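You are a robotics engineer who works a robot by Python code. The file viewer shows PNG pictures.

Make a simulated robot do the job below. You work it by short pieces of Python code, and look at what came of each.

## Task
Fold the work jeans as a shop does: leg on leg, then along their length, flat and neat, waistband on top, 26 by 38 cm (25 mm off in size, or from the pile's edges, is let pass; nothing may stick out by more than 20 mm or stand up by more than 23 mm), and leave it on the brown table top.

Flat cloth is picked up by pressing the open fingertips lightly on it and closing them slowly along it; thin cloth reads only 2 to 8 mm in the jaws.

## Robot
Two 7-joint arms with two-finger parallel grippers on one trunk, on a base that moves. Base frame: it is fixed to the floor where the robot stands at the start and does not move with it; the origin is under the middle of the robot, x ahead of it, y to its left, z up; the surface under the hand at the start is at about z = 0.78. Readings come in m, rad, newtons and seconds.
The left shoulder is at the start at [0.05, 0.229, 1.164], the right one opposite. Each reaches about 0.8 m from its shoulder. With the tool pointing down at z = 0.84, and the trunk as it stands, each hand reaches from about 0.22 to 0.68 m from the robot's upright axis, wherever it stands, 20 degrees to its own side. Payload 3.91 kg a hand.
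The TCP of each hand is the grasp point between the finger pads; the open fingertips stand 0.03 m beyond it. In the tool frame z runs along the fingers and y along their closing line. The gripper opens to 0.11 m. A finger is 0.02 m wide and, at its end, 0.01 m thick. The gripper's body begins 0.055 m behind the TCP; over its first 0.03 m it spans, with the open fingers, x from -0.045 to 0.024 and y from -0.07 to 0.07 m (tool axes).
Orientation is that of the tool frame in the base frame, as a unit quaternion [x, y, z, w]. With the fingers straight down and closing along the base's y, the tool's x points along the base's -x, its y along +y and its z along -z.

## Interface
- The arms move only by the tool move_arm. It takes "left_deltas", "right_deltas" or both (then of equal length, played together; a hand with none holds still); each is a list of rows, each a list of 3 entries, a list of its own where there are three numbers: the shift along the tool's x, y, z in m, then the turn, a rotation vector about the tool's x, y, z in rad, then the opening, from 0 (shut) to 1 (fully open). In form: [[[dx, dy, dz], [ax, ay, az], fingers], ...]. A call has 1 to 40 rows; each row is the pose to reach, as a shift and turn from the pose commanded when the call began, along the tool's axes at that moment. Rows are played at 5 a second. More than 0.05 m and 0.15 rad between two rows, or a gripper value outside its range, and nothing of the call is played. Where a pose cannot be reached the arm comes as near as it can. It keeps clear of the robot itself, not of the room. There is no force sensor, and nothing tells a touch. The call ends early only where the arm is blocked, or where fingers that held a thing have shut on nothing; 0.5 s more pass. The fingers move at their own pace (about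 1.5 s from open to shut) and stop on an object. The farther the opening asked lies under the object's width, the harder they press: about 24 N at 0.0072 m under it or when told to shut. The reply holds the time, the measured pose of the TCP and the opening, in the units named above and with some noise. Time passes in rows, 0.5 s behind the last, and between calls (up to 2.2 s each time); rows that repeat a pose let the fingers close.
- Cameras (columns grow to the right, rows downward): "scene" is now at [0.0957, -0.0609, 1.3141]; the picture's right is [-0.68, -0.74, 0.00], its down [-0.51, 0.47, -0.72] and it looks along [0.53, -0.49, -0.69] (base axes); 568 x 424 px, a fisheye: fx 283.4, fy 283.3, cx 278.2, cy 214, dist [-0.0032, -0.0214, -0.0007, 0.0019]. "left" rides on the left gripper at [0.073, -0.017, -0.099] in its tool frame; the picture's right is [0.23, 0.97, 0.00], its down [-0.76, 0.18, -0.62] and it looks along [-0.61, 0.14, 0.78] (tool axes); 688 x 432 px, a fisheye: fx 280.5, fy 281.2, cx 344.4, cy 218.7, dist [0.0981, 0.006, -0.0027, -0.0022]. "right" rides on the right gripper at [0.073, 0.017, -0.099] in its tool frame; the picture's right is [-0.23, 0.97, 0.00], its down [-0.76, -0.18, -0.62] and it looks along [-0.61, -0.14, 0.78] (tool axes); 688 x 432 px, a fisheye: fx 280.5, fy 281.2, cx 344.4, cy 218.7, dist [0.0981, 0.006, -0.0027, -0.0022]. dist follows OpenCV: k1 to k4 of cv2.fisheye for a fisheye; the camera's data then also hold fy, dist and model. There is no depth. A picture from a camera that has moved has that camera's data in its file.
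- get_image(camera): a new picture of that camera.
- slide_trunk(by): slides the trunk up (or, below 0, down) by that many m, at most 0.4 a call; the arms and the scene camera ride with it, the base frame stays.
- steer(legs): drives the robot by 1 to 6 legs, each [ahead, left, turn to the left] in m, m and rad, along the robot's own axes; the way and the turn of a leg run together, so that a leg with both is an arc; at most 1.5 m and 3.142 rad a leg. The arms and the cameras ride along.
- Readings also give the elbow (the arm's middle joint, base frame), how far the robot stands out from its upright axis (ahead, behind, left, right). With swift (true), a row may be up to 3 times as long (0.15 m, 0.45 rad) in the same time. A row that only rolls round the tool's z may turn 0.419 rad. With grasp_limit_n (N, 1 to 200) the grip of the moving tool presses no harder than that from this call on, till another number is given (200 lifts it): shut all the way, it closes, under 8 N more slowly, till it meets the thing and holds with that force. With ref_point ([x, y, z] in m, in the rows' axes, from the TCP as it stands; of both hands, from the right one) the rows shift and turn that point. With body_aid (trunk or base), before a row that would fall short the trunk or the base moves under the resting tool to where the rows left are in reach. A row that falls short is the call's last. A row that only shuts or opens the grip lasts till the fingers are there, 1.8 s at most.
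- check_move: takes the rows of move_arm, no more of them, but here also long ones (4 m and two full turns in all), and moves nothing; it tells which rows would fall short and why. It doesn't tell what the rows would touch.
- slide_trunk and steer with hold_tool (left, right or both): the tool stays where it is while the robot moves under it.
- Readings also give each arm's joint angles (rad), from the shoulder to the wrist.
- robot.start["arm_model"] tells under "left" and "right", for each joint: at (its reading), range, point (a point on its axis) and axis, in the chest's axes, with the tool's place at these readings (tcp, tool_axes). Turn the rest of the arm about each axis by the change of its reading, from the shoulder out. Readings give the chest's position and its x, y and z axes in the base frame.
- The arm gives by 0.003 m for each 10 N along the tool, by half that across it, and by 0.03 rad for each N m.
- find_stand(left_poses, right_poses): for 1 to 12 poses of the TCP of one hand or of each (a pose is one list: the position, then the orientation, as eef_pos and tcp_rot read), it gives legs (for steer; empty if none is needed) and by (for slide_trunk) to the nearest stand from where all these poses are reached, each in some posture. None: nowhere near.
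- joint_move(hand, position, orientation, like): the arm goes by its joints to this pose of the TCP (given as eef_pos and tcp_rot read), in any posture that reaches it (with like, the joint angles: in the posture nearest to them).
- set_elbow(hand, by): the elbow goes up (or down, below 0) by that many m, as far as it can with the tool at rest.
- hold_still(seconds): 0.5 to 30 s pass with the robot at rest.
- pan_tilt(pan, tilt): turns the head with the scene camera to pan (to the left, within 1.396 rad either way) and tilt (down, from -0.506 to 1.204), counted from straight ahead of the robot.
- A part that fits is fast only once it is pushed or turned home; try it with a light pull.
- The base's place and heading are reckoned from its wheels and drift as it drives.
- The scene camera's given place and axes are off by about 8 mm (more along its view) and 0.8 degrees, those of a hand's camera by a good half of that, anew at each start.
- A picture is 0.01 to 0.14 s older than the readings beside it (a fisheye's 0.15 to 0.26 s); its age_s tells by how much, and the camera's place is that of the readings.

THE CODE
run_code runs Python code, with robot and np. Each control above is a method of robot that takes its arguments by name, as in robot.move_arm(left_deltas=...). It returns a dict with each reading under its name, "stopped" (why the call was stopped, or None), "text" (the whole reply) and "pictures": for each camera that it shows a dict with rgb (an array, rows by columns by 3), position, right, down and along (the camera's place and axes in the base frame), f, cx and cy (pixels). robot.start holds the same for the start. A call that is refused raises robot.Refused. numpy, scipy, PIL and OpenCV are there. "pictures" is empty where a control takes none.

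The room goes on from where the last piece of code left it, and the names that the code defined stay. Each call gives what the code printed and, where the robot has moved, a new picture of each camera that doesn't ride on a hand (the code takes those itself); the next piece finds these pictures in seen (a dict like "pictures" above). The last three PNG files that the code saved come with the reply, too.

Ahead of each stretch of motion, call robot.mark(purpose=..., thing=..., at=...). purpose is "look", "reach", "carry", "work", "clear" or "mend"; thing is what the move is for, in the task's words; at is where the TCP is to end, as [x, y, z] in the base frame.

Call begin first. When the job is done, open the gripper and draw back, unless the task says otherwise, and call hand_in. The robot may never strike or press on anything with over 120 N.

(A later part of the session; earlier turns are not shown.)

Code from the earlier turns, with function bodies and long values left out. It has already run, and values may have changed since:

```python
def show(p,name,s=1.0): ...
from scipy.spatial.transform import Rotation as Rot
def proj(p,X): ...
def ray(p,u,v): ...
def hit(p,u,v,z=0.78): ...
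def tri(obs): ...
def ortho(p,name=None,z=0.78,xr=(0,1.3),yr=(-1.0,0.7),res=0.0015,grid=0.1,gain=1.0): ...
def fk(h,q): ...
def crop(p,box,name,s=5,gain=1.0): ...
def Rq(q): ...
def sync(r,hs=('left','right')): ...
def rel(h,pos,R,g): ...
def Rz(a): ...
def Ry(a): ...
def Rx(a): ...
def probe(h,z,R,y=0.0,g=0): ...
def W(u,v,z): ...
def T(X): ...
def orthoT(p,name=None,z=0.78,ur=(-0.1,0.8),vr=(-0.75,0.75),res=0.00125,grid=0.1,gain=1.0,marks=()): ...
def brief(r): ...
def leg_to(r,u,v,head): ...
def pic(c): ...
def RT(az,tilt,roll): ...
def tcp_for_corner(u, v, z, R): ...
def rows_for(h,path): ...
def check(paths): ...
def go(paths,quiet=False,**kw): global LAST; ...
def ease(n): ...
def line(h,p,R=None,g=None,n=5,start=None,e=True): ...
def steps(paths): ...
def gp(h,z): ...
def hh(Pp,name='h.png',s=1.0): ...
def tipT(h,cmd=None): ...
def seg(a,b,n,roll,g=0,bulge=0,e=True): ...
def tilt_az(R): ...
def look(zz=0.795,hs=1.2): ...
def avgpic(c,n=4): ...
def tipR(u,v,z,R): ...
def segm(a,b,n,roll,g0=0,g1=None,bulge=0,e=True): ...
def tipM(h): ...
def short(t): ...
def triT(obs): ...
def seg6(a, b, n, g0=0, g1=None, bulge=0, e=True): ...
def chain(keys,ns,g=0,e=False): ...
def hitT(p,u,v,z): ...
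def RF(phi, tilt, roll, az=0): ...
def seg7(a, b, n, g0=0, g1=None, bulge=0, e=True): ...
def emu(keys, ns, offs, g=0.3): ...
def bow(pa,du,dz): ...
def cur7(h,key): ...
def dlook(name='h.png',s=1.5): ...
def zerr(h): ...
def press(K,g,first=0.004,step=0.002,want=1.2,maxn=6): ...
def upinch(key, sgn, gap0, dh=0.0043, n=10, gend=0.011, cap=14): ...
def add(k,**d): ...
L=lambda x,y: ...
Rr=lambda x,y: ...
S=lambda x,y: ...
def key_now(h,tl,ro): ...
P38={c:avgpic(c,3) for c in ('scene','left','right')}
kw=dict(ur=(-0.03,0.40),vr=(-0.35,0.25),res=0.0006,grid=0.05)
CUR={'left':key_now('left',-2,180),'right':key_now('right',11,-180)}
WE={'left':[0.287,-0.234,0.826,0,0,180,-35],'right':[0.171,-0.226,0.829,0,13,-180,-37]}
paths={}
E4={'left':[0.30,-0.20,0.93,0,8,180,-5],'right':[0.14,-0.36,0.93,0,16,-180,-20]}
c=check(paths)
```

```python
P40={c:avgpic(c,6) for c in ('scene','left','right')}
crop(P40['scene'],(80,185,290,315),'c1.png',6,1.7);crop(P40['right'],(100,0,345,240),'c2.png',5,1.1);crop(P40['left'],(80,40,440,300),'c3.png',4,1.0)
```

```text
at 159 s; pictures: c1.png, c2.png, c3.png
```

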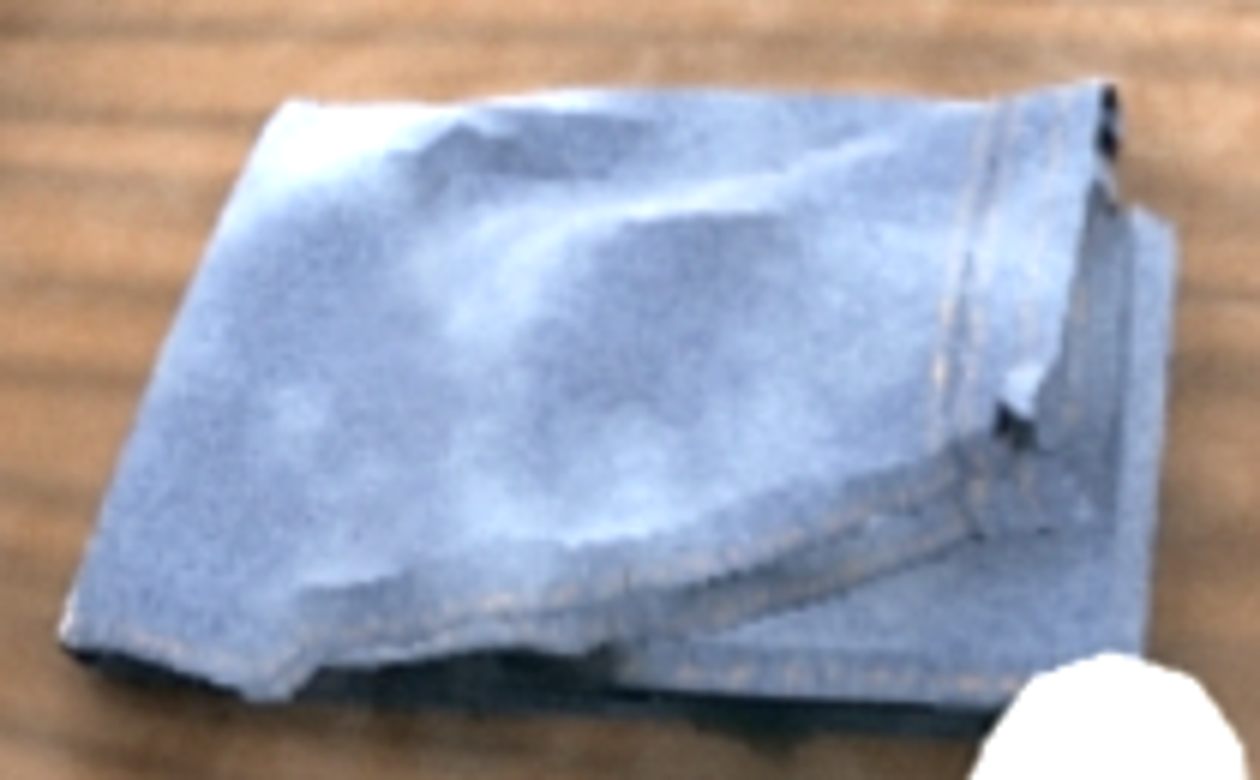

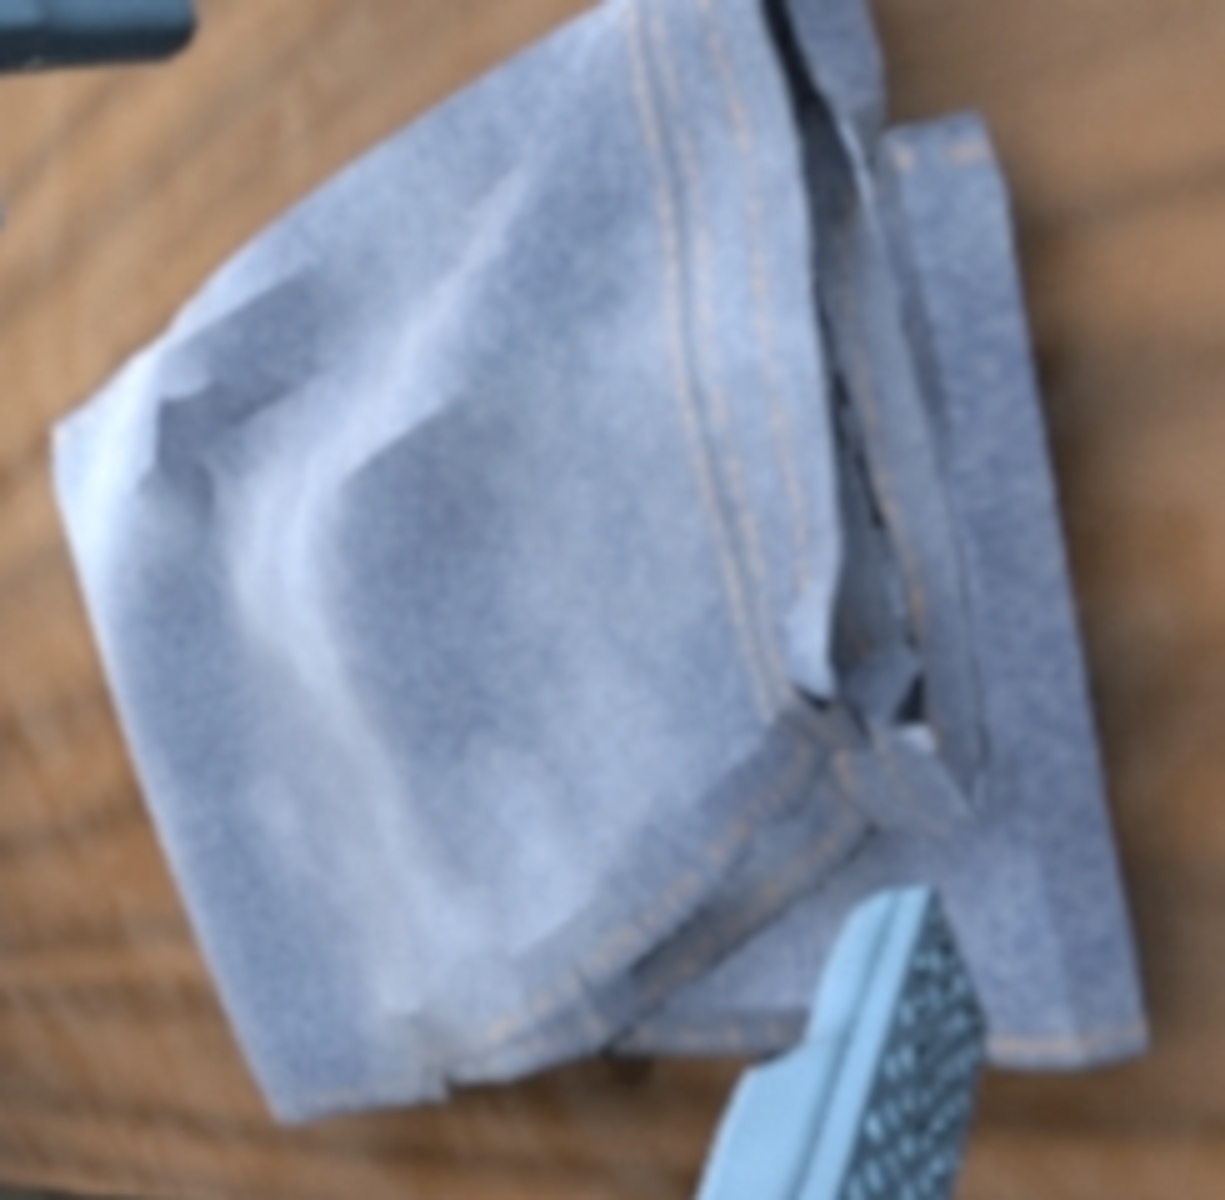

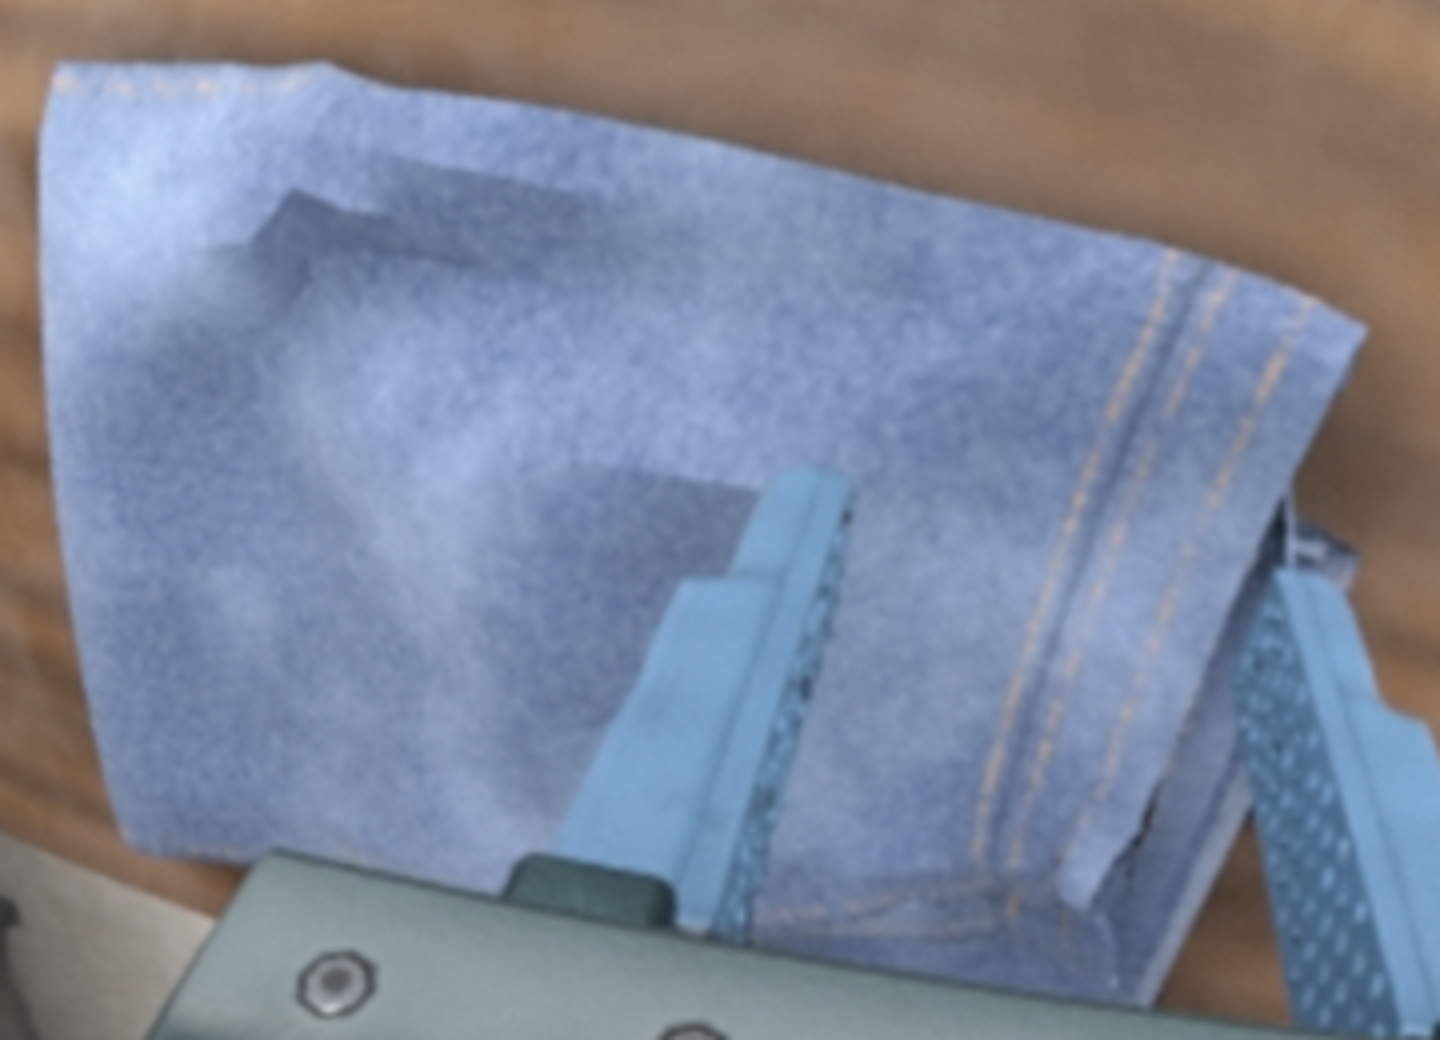

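```python
from scipy.optimize import least_squares
def px(o,s): return lambda x,y:(o[0]+(x+0.5)/s-0.5,o[1]+(y+0.5)/s-0.5)
S_=px((80,185),6);R_=px((100,0),5);L_=px((80,40),4)
OBS={'far-left corner':dict(scene=S_(288,103),right=R_(55,428),left=L_(58,65)),
'near-left corner':dict(scene=S_(62,635),right=R_(283,1120),left=L_(132,855)),
'crotch peak':dict(scene=S_(465,125),right=R_(160,400),left=L_(293,190)),
'hump':dict(scene=S_(625,222),right=R_(345,483),left=L_(575,462)),
'hump right':dict(scene=S_(780,212),right=R_(455,400)),
'waist far':dict(scene=S_(1105,82),left=L_(1365,328)),
'tuck':dict(scene=S_(1030,418),right=R_(832,698),left=L_(1088,908)),
'tuck2':dict(scene=S_(1003,398),right=R_(790,680),left=L_(1060,890)),
'bottom far right':dict(scene=S_(1175,230),right=R_(980,115),left=L_(1358,555)),
'band near seam':dict(scene=S_(935,445),right=R_(770,715),left=L_(978,862)),
'notch':dict(scene=S_(280,700),right=R_(445,1095)),
'inner waist corner':dict(right=R_(975,810),left=L_(1115,985)),
'inner seam band':dict(scene=S_(983,535),right=R_(872,828),left=L_(1015,920))}
def corr(p,x):
    q=dict(p);Rm=Rot.from_rotvec(x[:3]).as_matrix();q['position']=p['position']+x[3:]
    for k in ('right','down','along'): q[k]=Rm@p[k]
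    return q
def bundle(Pp,OBS):
    cams=list(Pp);names=list(OBS)
    X0=np.array([tri([(Pp[c],*uv) for c,uv in OBS[n].items()])[0] for n in names])
    def f(x):
        res=[];Q={c:corr(Pp[c],x[6*i:6*i+6]) for i,c in enumerate(cams)}
        for i,c in enumerate(cams):
            sr,st=(0.014,0.008) if c.startswith('s') else (0.008,0.005)
            res+=list(x[6*i:6*i+3]/sr)+list(x[6*i+3:6*i+6]/st)
        X=x[6*len(cams):].reshape(-1,3)
        for j,n in enumerate(names):
            for c,uv in OBS[n].items(): res+=list((proj(Q[c],X[j])[0]-uv)/1.0)
        return np.array(res)
    s=least_squares(f,np.r_[np.zeros(6*len(cams)),X0.ravel()],loss='soft_l1',x_scale=0.01)
    Q={c:corr(Pp[c],s.x[6*i:6*i+6]) for i,c in enumerate(cams)}
    X=s.x[6*len(cams):].reshape(-1,3)
    for j,n in enumerate(names): print('%-20s'%n,np.round(T(X[j]),3),[round(float(np.linalg.norm(proj(Q[c],X[j])[0]-uv)),1) for c,uv in OBS[n].items()])
    print(np.round(s.x[:6*len(cams)].reshape(-1,6),4))
    return Q
Q40=bundle(P40,OBS)
print(hitT(Q40['right'],*R_(1145,1045),0.803))
```

```text
far-left corner      [0.333 0.097 0.808] [0.2, 0.7, 0.5]
near-left corner     [0.07  0.099 0.82 ] [0.7, 0.6, 0.4]
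crotch peak          [0.307 0.002 0.818] [1.0, 0.2, 0.3]
hump                 [ 0.253 -0.082  0.821] [0.4, 0.3, 0.1]
hump right           [ 0.255 -0.14   0.824] [0.1, 0.0]
waist far            [ 0.326 -0.257  0.816] [1.0, 0.3]
tuck                 [ 0.162 -0.234  0.831] [0.1, 0.6, 0.6]
tuck2                [ 0.168 -0.225  0.833] [0.4, 0.3, 0.2]
bottom far right     [ 0.268 -0.281  0.796] [0.2, 0.3, 0.4]
band near seam       [ 0.161 -0.203  0.818] [0.1, 0.6, 0.6]
notch                [0.067 0.019 0.797] [0.2, 0.1]
inner waist corner   [ 0.131 -0.252  0.821] [1.6, 1.7]
inner seam band      [ 0.132 -0.218  0.81 ] [0.6, 2.2, 1.8]
[[-0.0065 -0.0026 -0.0102 -0.0015 -0.0004 -0.0031]
 [ 0.0016 -0.0018  0.0048  0.0011 -0.0011  0.0029]
 [ 0.0002  0.0068 -0.0008 -0.0005  0.0013 -0.0014]]
[ 0.0697 -0.267   0.803 ]
at 159 s; pictures: none, as the robot has not moved
```

```python
SA=[0.2185,-0.207,0.85,0,0,90,-4];SB=[0.2185,-0.207,0.803,0,0,90,-4]
RH=[0.10,-0.53,0.98,0,14,-180,-6]
pl=seg7(E4['left'],SA,13,0.5,0.57)+seg7(SA,SB,4,0.57)
pr=seg7(E4['right'],RH,8,0.5,1.0);pr+=[pr[-1]]*9
paths={'left':pl,'right':pr}
steps(paths);c=check(paths);print(c)
if c.startswith('every'):
    robot.mark(purpose='mend',thing='work jeans, waistband',at=pl[-1][0].tolist())
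    r=go(paths);p=avgpic('left',3);show(p,'h.png',1.8);P41=p
```

```text
left 17 0.014 0.151
right 17 0.0271 0.038
every row is in reach
Traceback (most recent call last):
  File "code79", line 10, in <module>
    r=go(paths);p=avgpic('left',3);show(p,'h.png',1.8);P41=p
  File "code12", line 5, in go
    r=robot.move_arm(**{h+'_deltas':rows_for(h,paths[h]) for h in paths},**kw)
Refused: row 7 steps farther than a row can; nothing moved
at 159 s; pictures: scene
```

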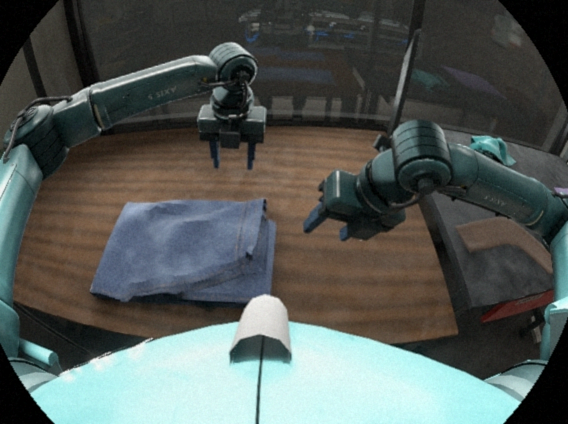

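```python
pl=seg7(E4['left'],SA,14,0.5,0.57)+seg7(SA,SB,4,0.57)
pr=seg7(E4['right'],RH,8,0.5,1.0);pr+=[pr[-1]]*10
paths={'left':pl,'right':pr}
steps(paths);c=check(paths);print(c)
if c.startswith('every'):
    robot.mark(purpose='mend',thing='work jeans, waistband',at=pl[-1][0].tolist())
    r=go(paths);p=avgpic('left',3);show(p,'h.png',1.8);P41=p
```

```text
left 18 0.014 0.14
right 18 0.0271 0.038
every row is in reach
t=162.9 stop=None base=[0.1572, -0.1907, -0.461]
 left T=[ 0.2177 -0.2088  0.8332] g=0.0608 q=[ 1.42  0.38 -1.73  1.56 -1.74  1.42 -0.34]
 right T=[ 0.092  -0.5333  1.0094] g=0.1098 q=[ 1.4   1.33 -1.15  2.41 -1.57  1.56  1.08]
 chest [-0.245 -0.275  1.138]
  err left [-0.8  0.3  0.3] [-0.004 -0.001  0.002] g 0.0608
  err right [-0.7 -0.3  0.5] [ 0.001  0.001 -0.003] g 0.1098
at 163 s; pictures: scene, h.png
```

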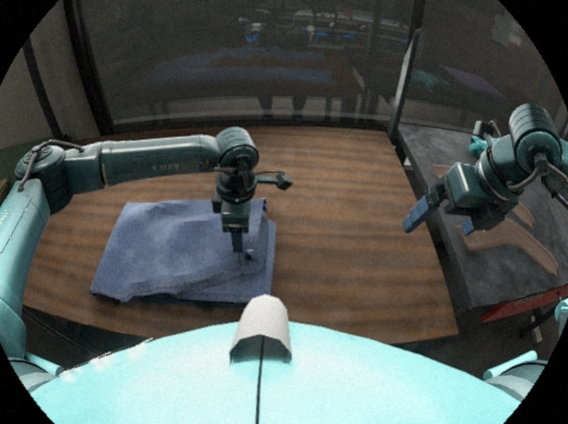

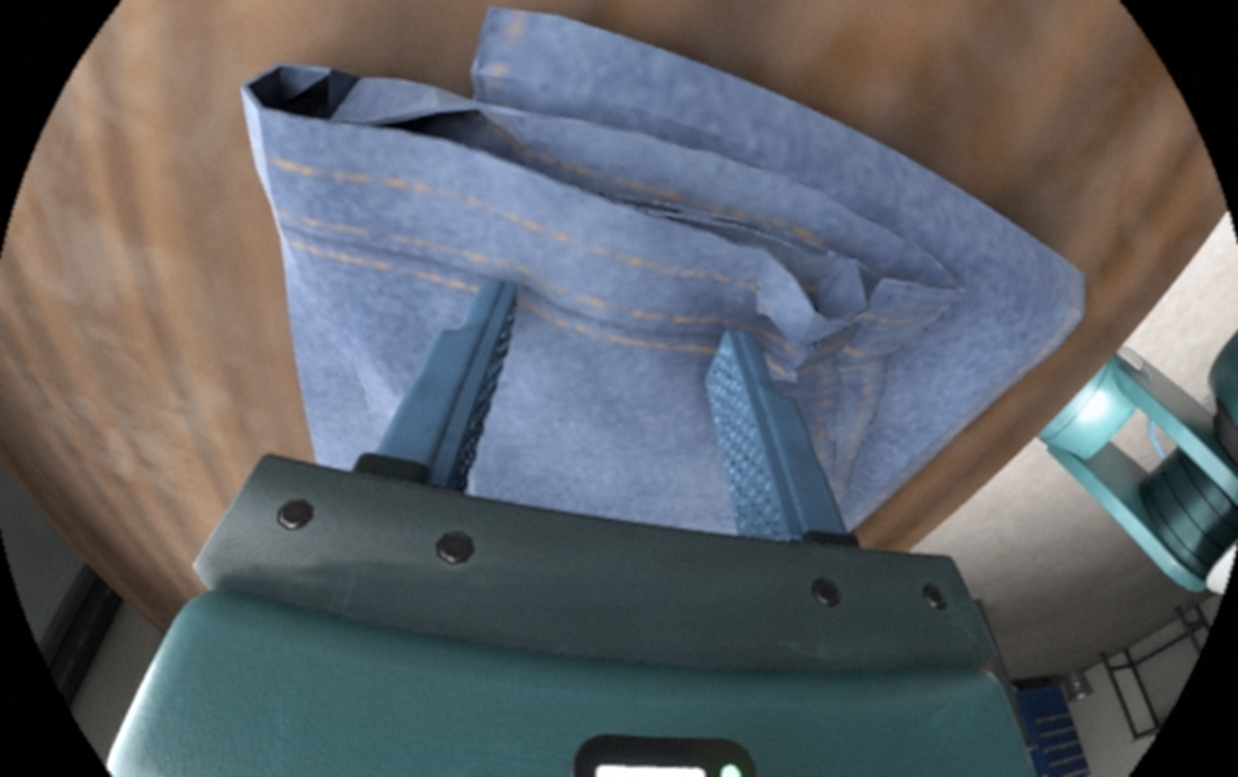

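```python
K={'left':list(SB)}
press(K,0.57,first=0.004,step=0.002,want=1.1,maxn=5)
SC=add(K['left'],v=-0.021)
pl=seg7(K['left'],SC,4,0.57)
robot.mark(purpose='mend',thing='work jeans, waistband',at=pl[-1][0].tolist())
r=go({'left':pl});p=avgpic('left',3);show(p,'h.png',1.8);P42=p
crop(avgpic('scene',4),(80,185,290,315),'c1.png',6,1.7)
```

```text
err left [-0.7 -0.   1.4] [-0.004 -0.001  0.002] g 0.0606
{'left': (0.799, np.float64(1.4))}
t=164.6 stop=None base=[0.1572, -0.1907, -0.461]
 left T=[ 0.2188 -0.2285  0.8301] g=0.0610 q=[ 1.41  0.31 -1.73  1.51 -1.74  1.42 -0.33]
 right T=[ 0.0919 -0.533   1.0094] g=0.1098 q=[ 1.4   1.33 -1.15  2.41 -1.57  1.56  1.08]
 chest [-0.245 -0.275  1.138]
  err left [0.3 1.6 1.2] [ 0.002 -0.003  0.002] g 0.061
at 165 s; pictures: scene, h.png, c1.png
```

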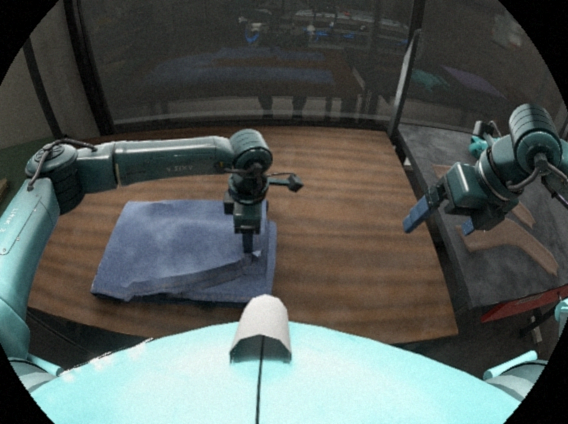

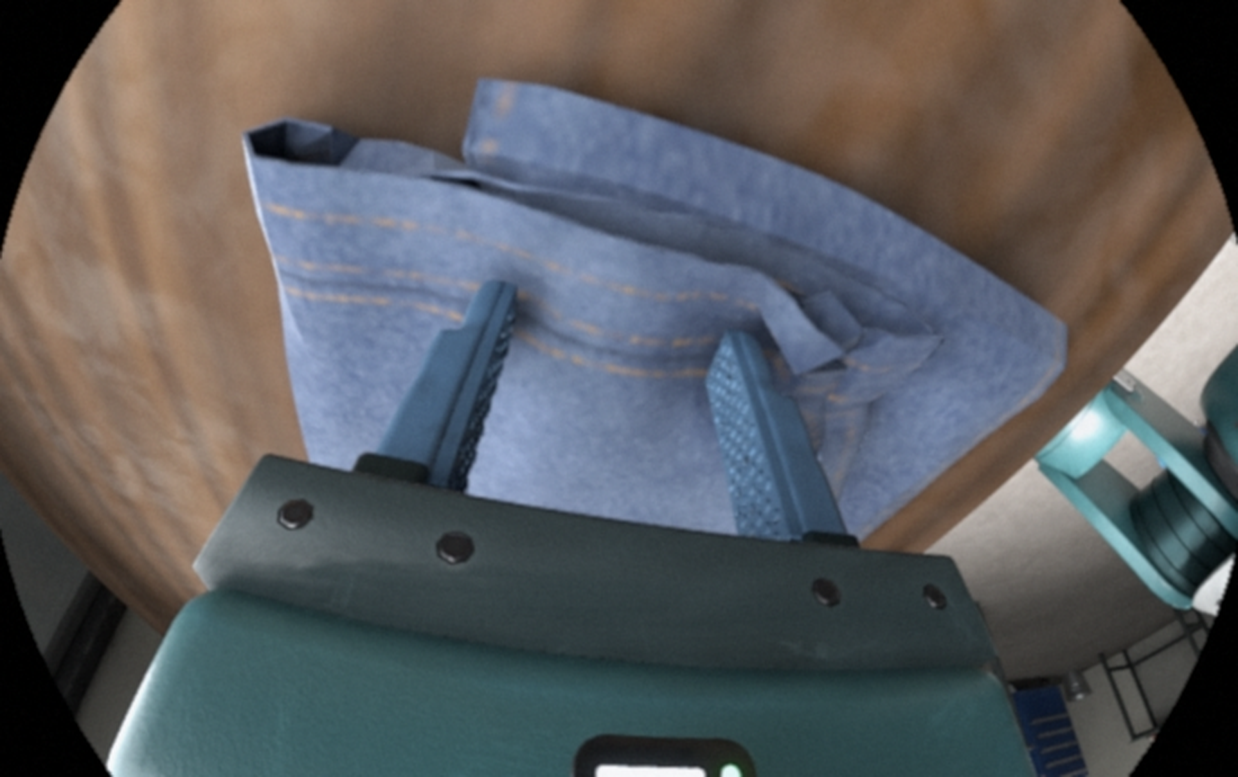

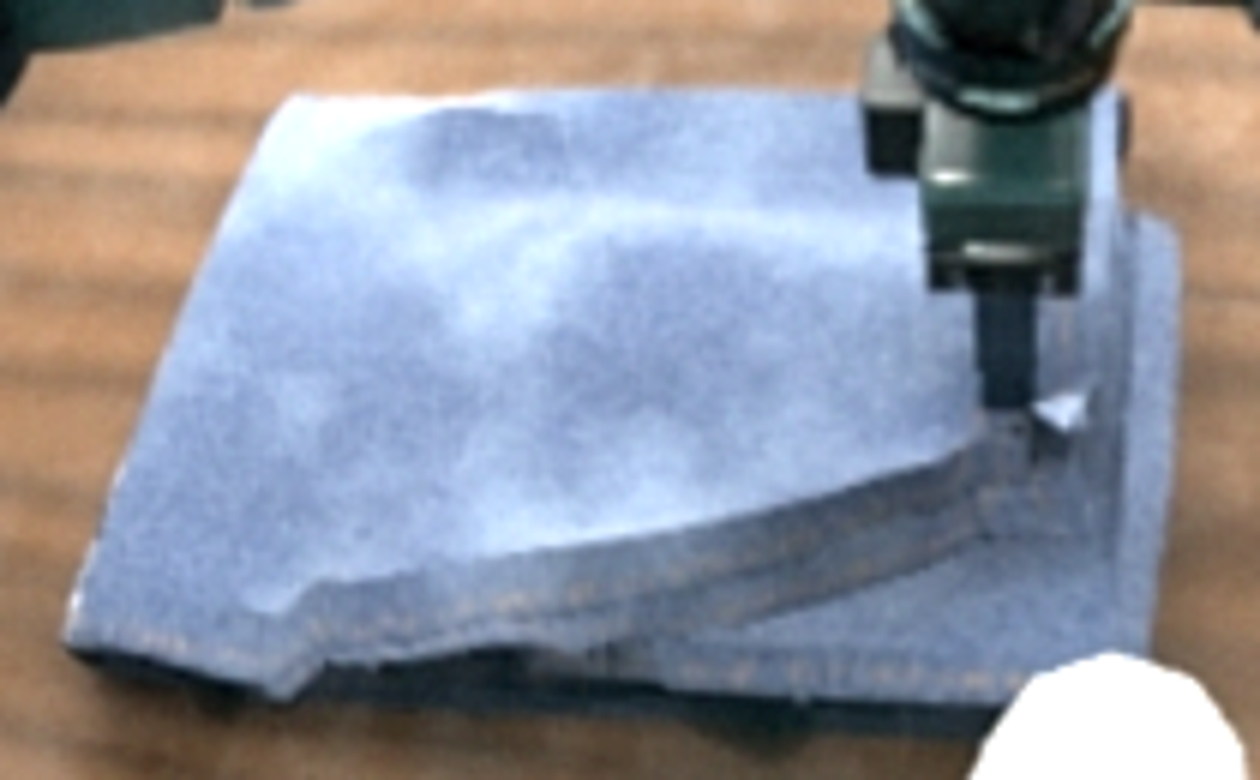

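```python
SD=add(SC,z=-0.0012);SE=add(SD,v=-0.015)
pl=seg7(SC,SD,1,0.57)+seg7(SD,SE,4,0.57)
robot.mark(purpose='mend',thing='work jeans, waistband',at=pl[-1][0].tolist())
r=go({'left':pl});p=avgpic('left',3);show(p,'h.png',1.8);P43=p
crop(avgpic('scene',4),(80,185,290,315),'c1.png',6,1.7)
```

```text
t=166.2 stop=None base=[0.1572, -0.1907, -0.461]
 left T=[ 0.2188 -0.2436  0.8298] g=0.0610 q=[ 1.4   0.27 -1.73  1.48 -1.74  1.43 -0.32]
 right T=[ 0.0919 -0.533   1.0094] g=0.1098 q=[ 1.4   1.33 -1.15  2.41 -1.57  1.56  1.08]
 chest [-0.245 -0.275  1.138]
  err left [0.3 1.5 2.1] [ 0.004  0.001 -0.   ] g 0.061
at 166 s; pictures: scene, h.png, c1.png
```

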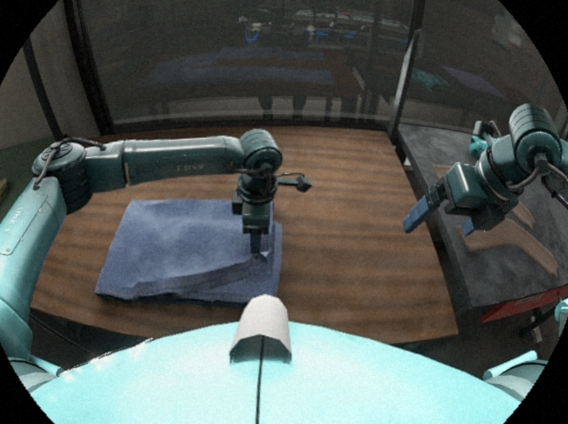

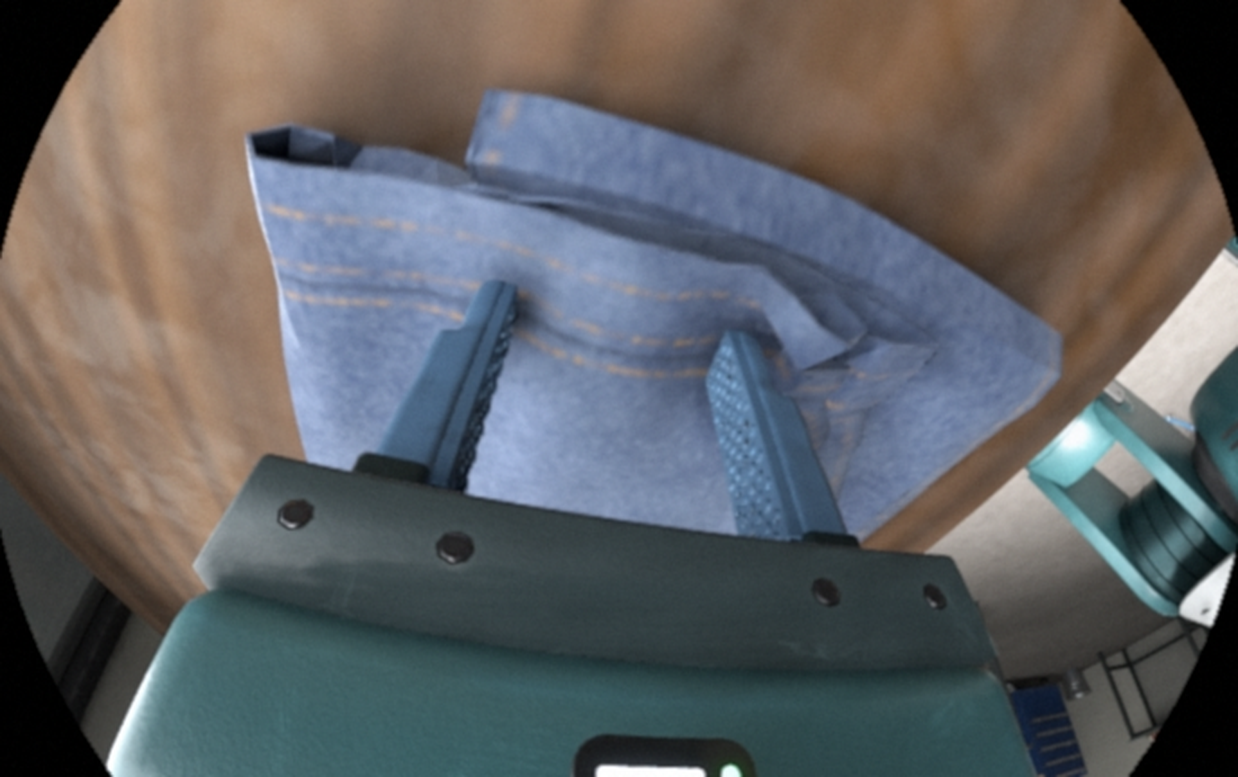

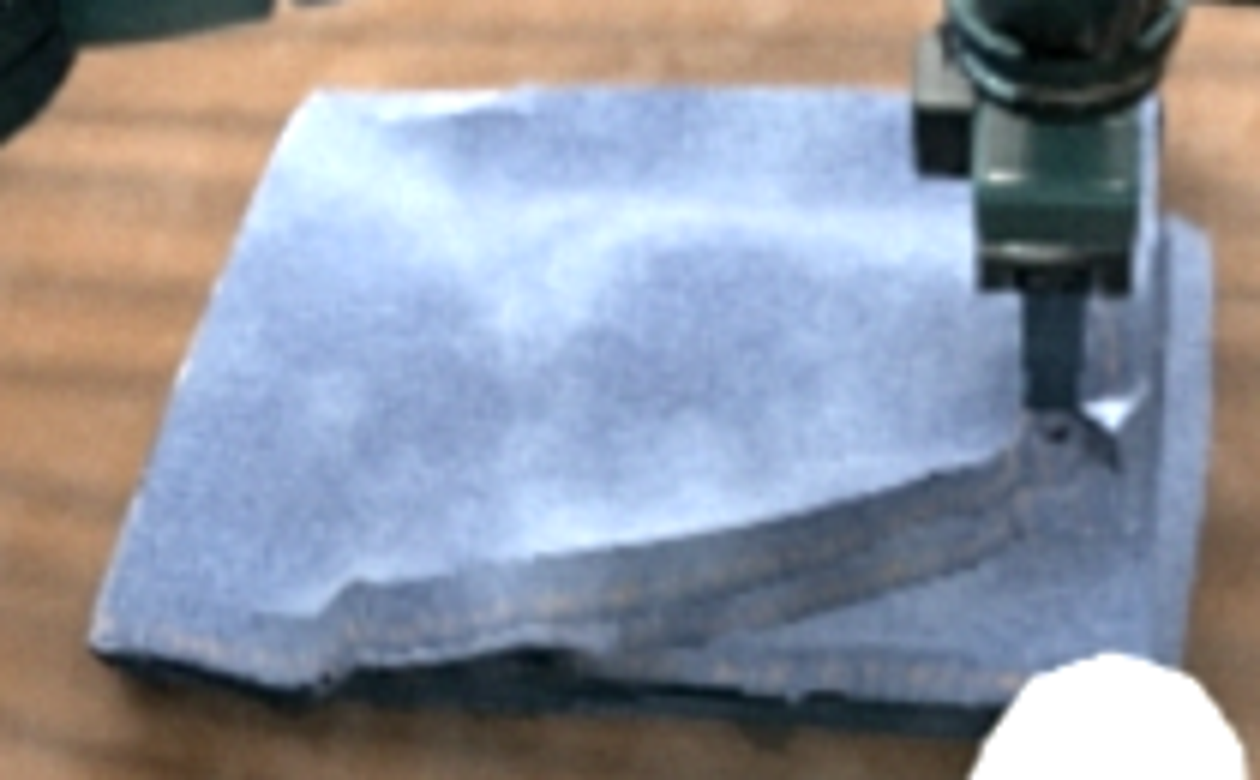

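```python
print(SE, RH)
print(tipM('left'))
p=avgpic('scene',4)
crop(p,(80,185,290,315),'c1.png',6,1.7)
```

```text
[0.2185, -0.243, 0.7978000000000001, 0, 0, 90, -4] [0.1, -0.53, 0.98, 0, 14, -180, -6]
[ 0.2185 -0.243   0.7978]
at 166 s; pictures: c1.png
```

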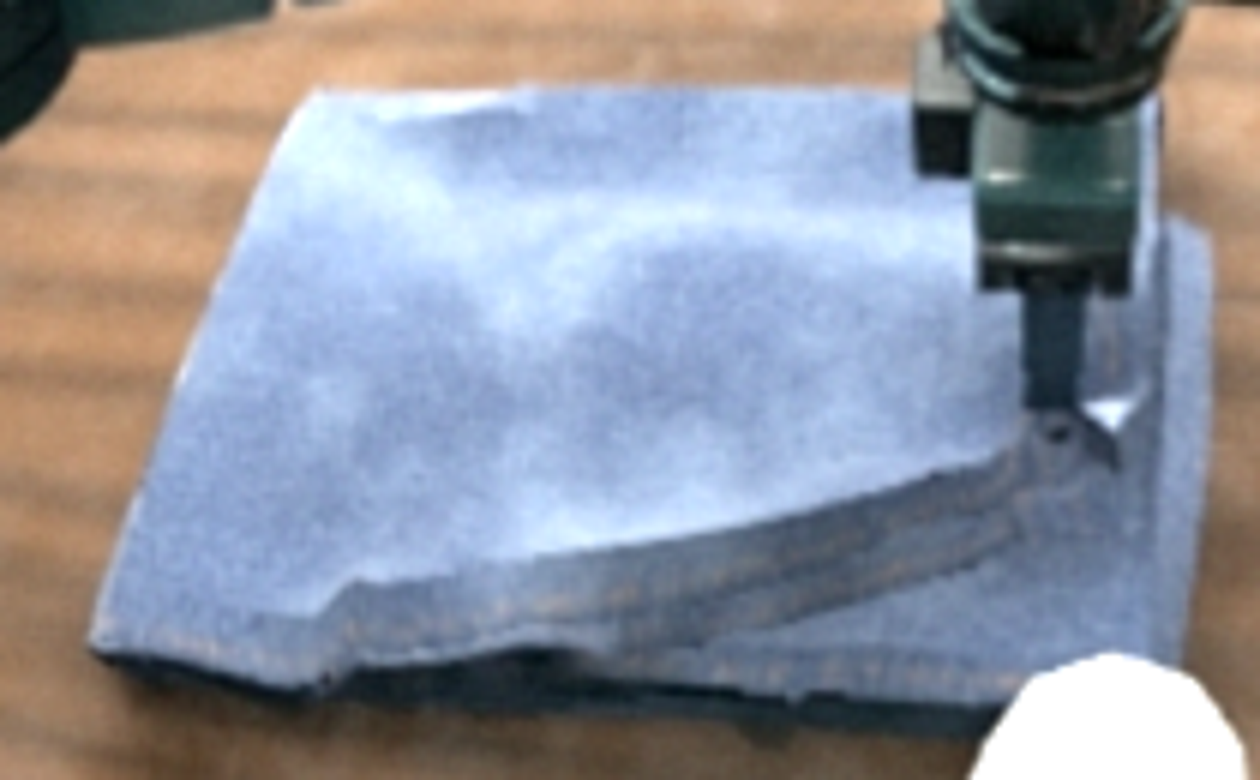

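```python
LU=add(SE,z=0.135)
LU[6]=0
mid=add(SE,z=0.03)
path=seg7(SE,mid,2,0.57,0.57,e=False)+seg7(mid,LU,4,0.57,1.0,e=False)
print(steps({'left':path}))
c=check({'left':path});print(c)
if c.startswith('every'):
    robot.mark(purpose='clear',thing='work jeans',at=[float(x) for x in path[-1][0]])
    r=go({'left':path})
P1={c:avgpic(c,4) for c in ('scene','left','right')}
hh(P1,'h.png',1.6)
crop(P1['scene'],(80,185,290,315),'c1.png',6,1.7)
```

```text
left 6 0.0263 0.017
None
every row is in reach
t=168.2 stop=None base=[0.1572, -0.1907, -0.461]
 left T=[ 0.2183 -0.243   0.9634] g=0.1101 q=[ 1.61  0.34 -1.57  1.59 -1.53  1.58 -0.31]
 right T=[ 0.0921 -0.5333  1.0093] g=0.1098 q=[ 1.4   1.34 -1.15  2.41 -1.57  1.56  1.08]
 chest [-0.245 -0.275  1.138]
  err left [-0.2 -0.   0.6] [-0.001 -0.002  0.001] g 0.1101
at 168 s; pictures: scene, h.png, c1.png
```

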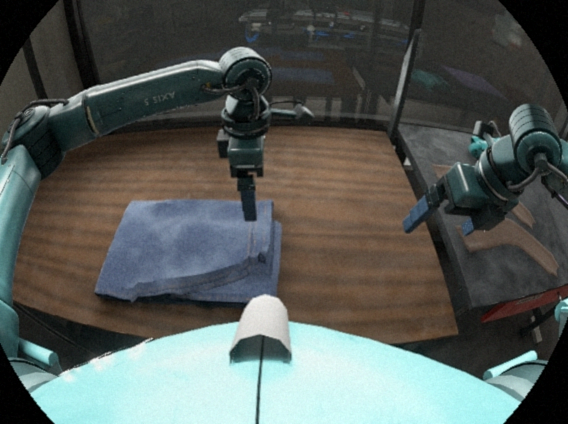

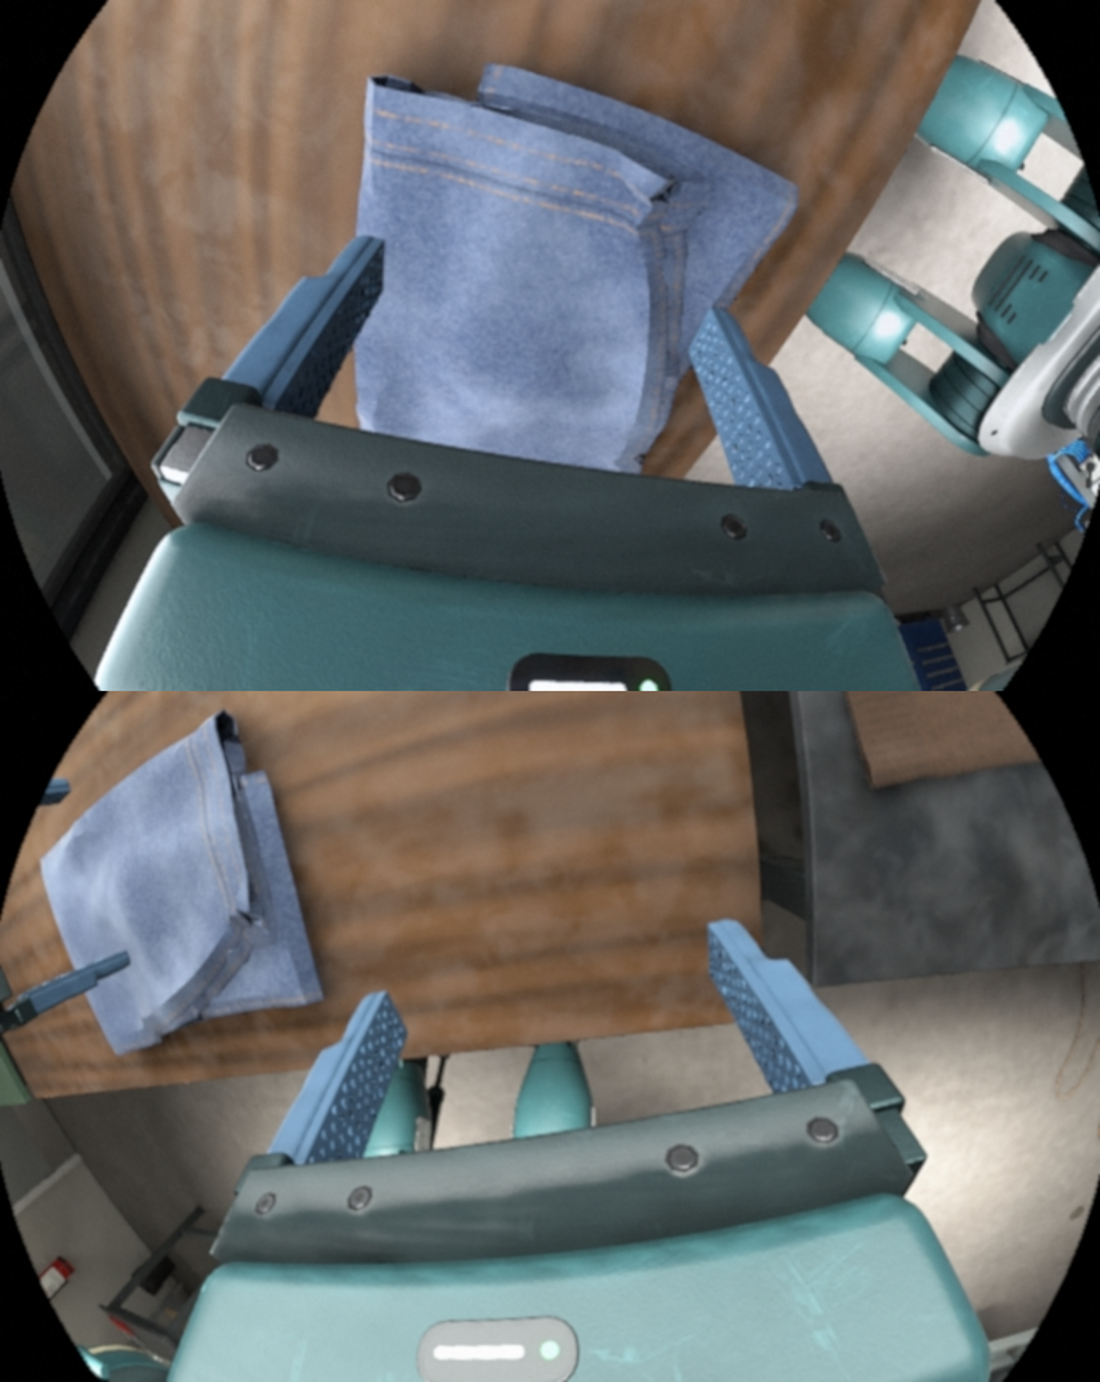

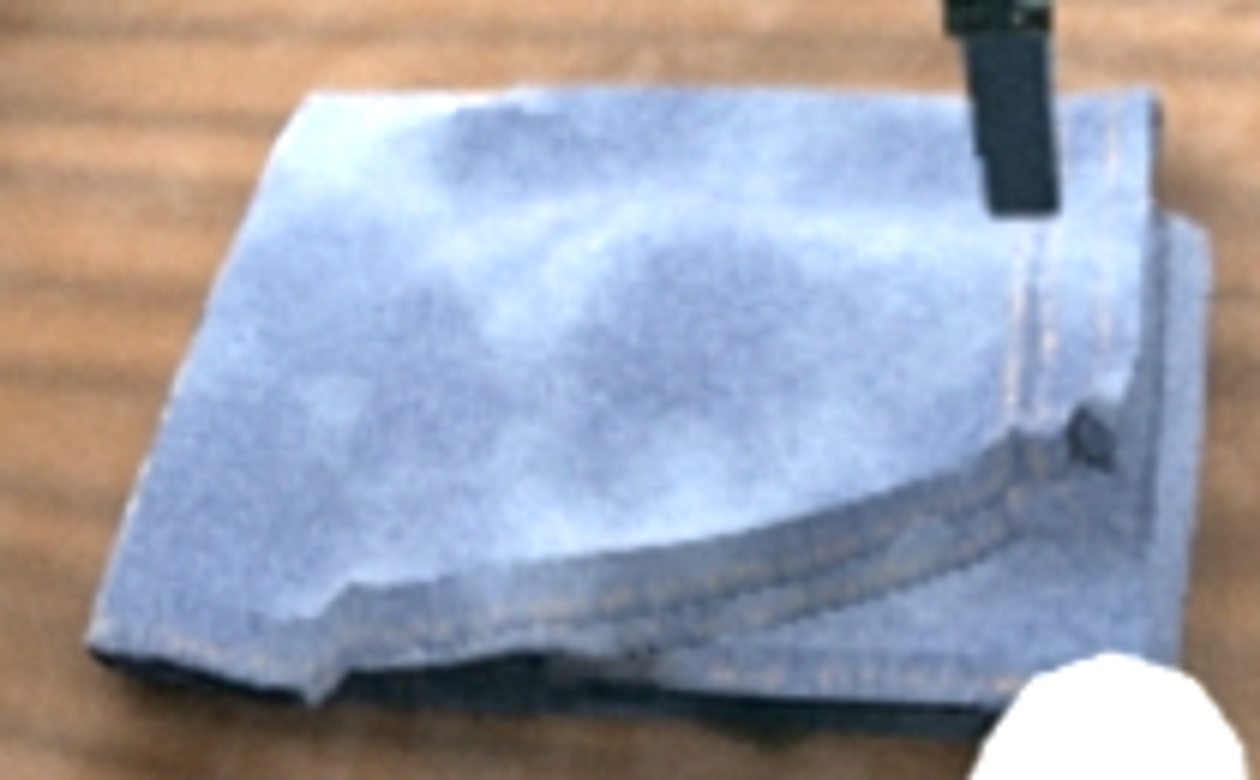

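```python
crop(P1['left'],(210,25,510,205),'c2.png',4.5 if False else 5,1.2)
crop(P1['right'],(10,0,230,240),'c3.png',5,1.2)
orthoT(P1['left'],'o1.png',z=0.81,ur=(0.02,0.38),vr=(-0.34,0.14),res=0.0004,grid=0.02,gain=1.2)
```

```text
at 168 s; pictures: c2.png, c3.png, o1.png
```

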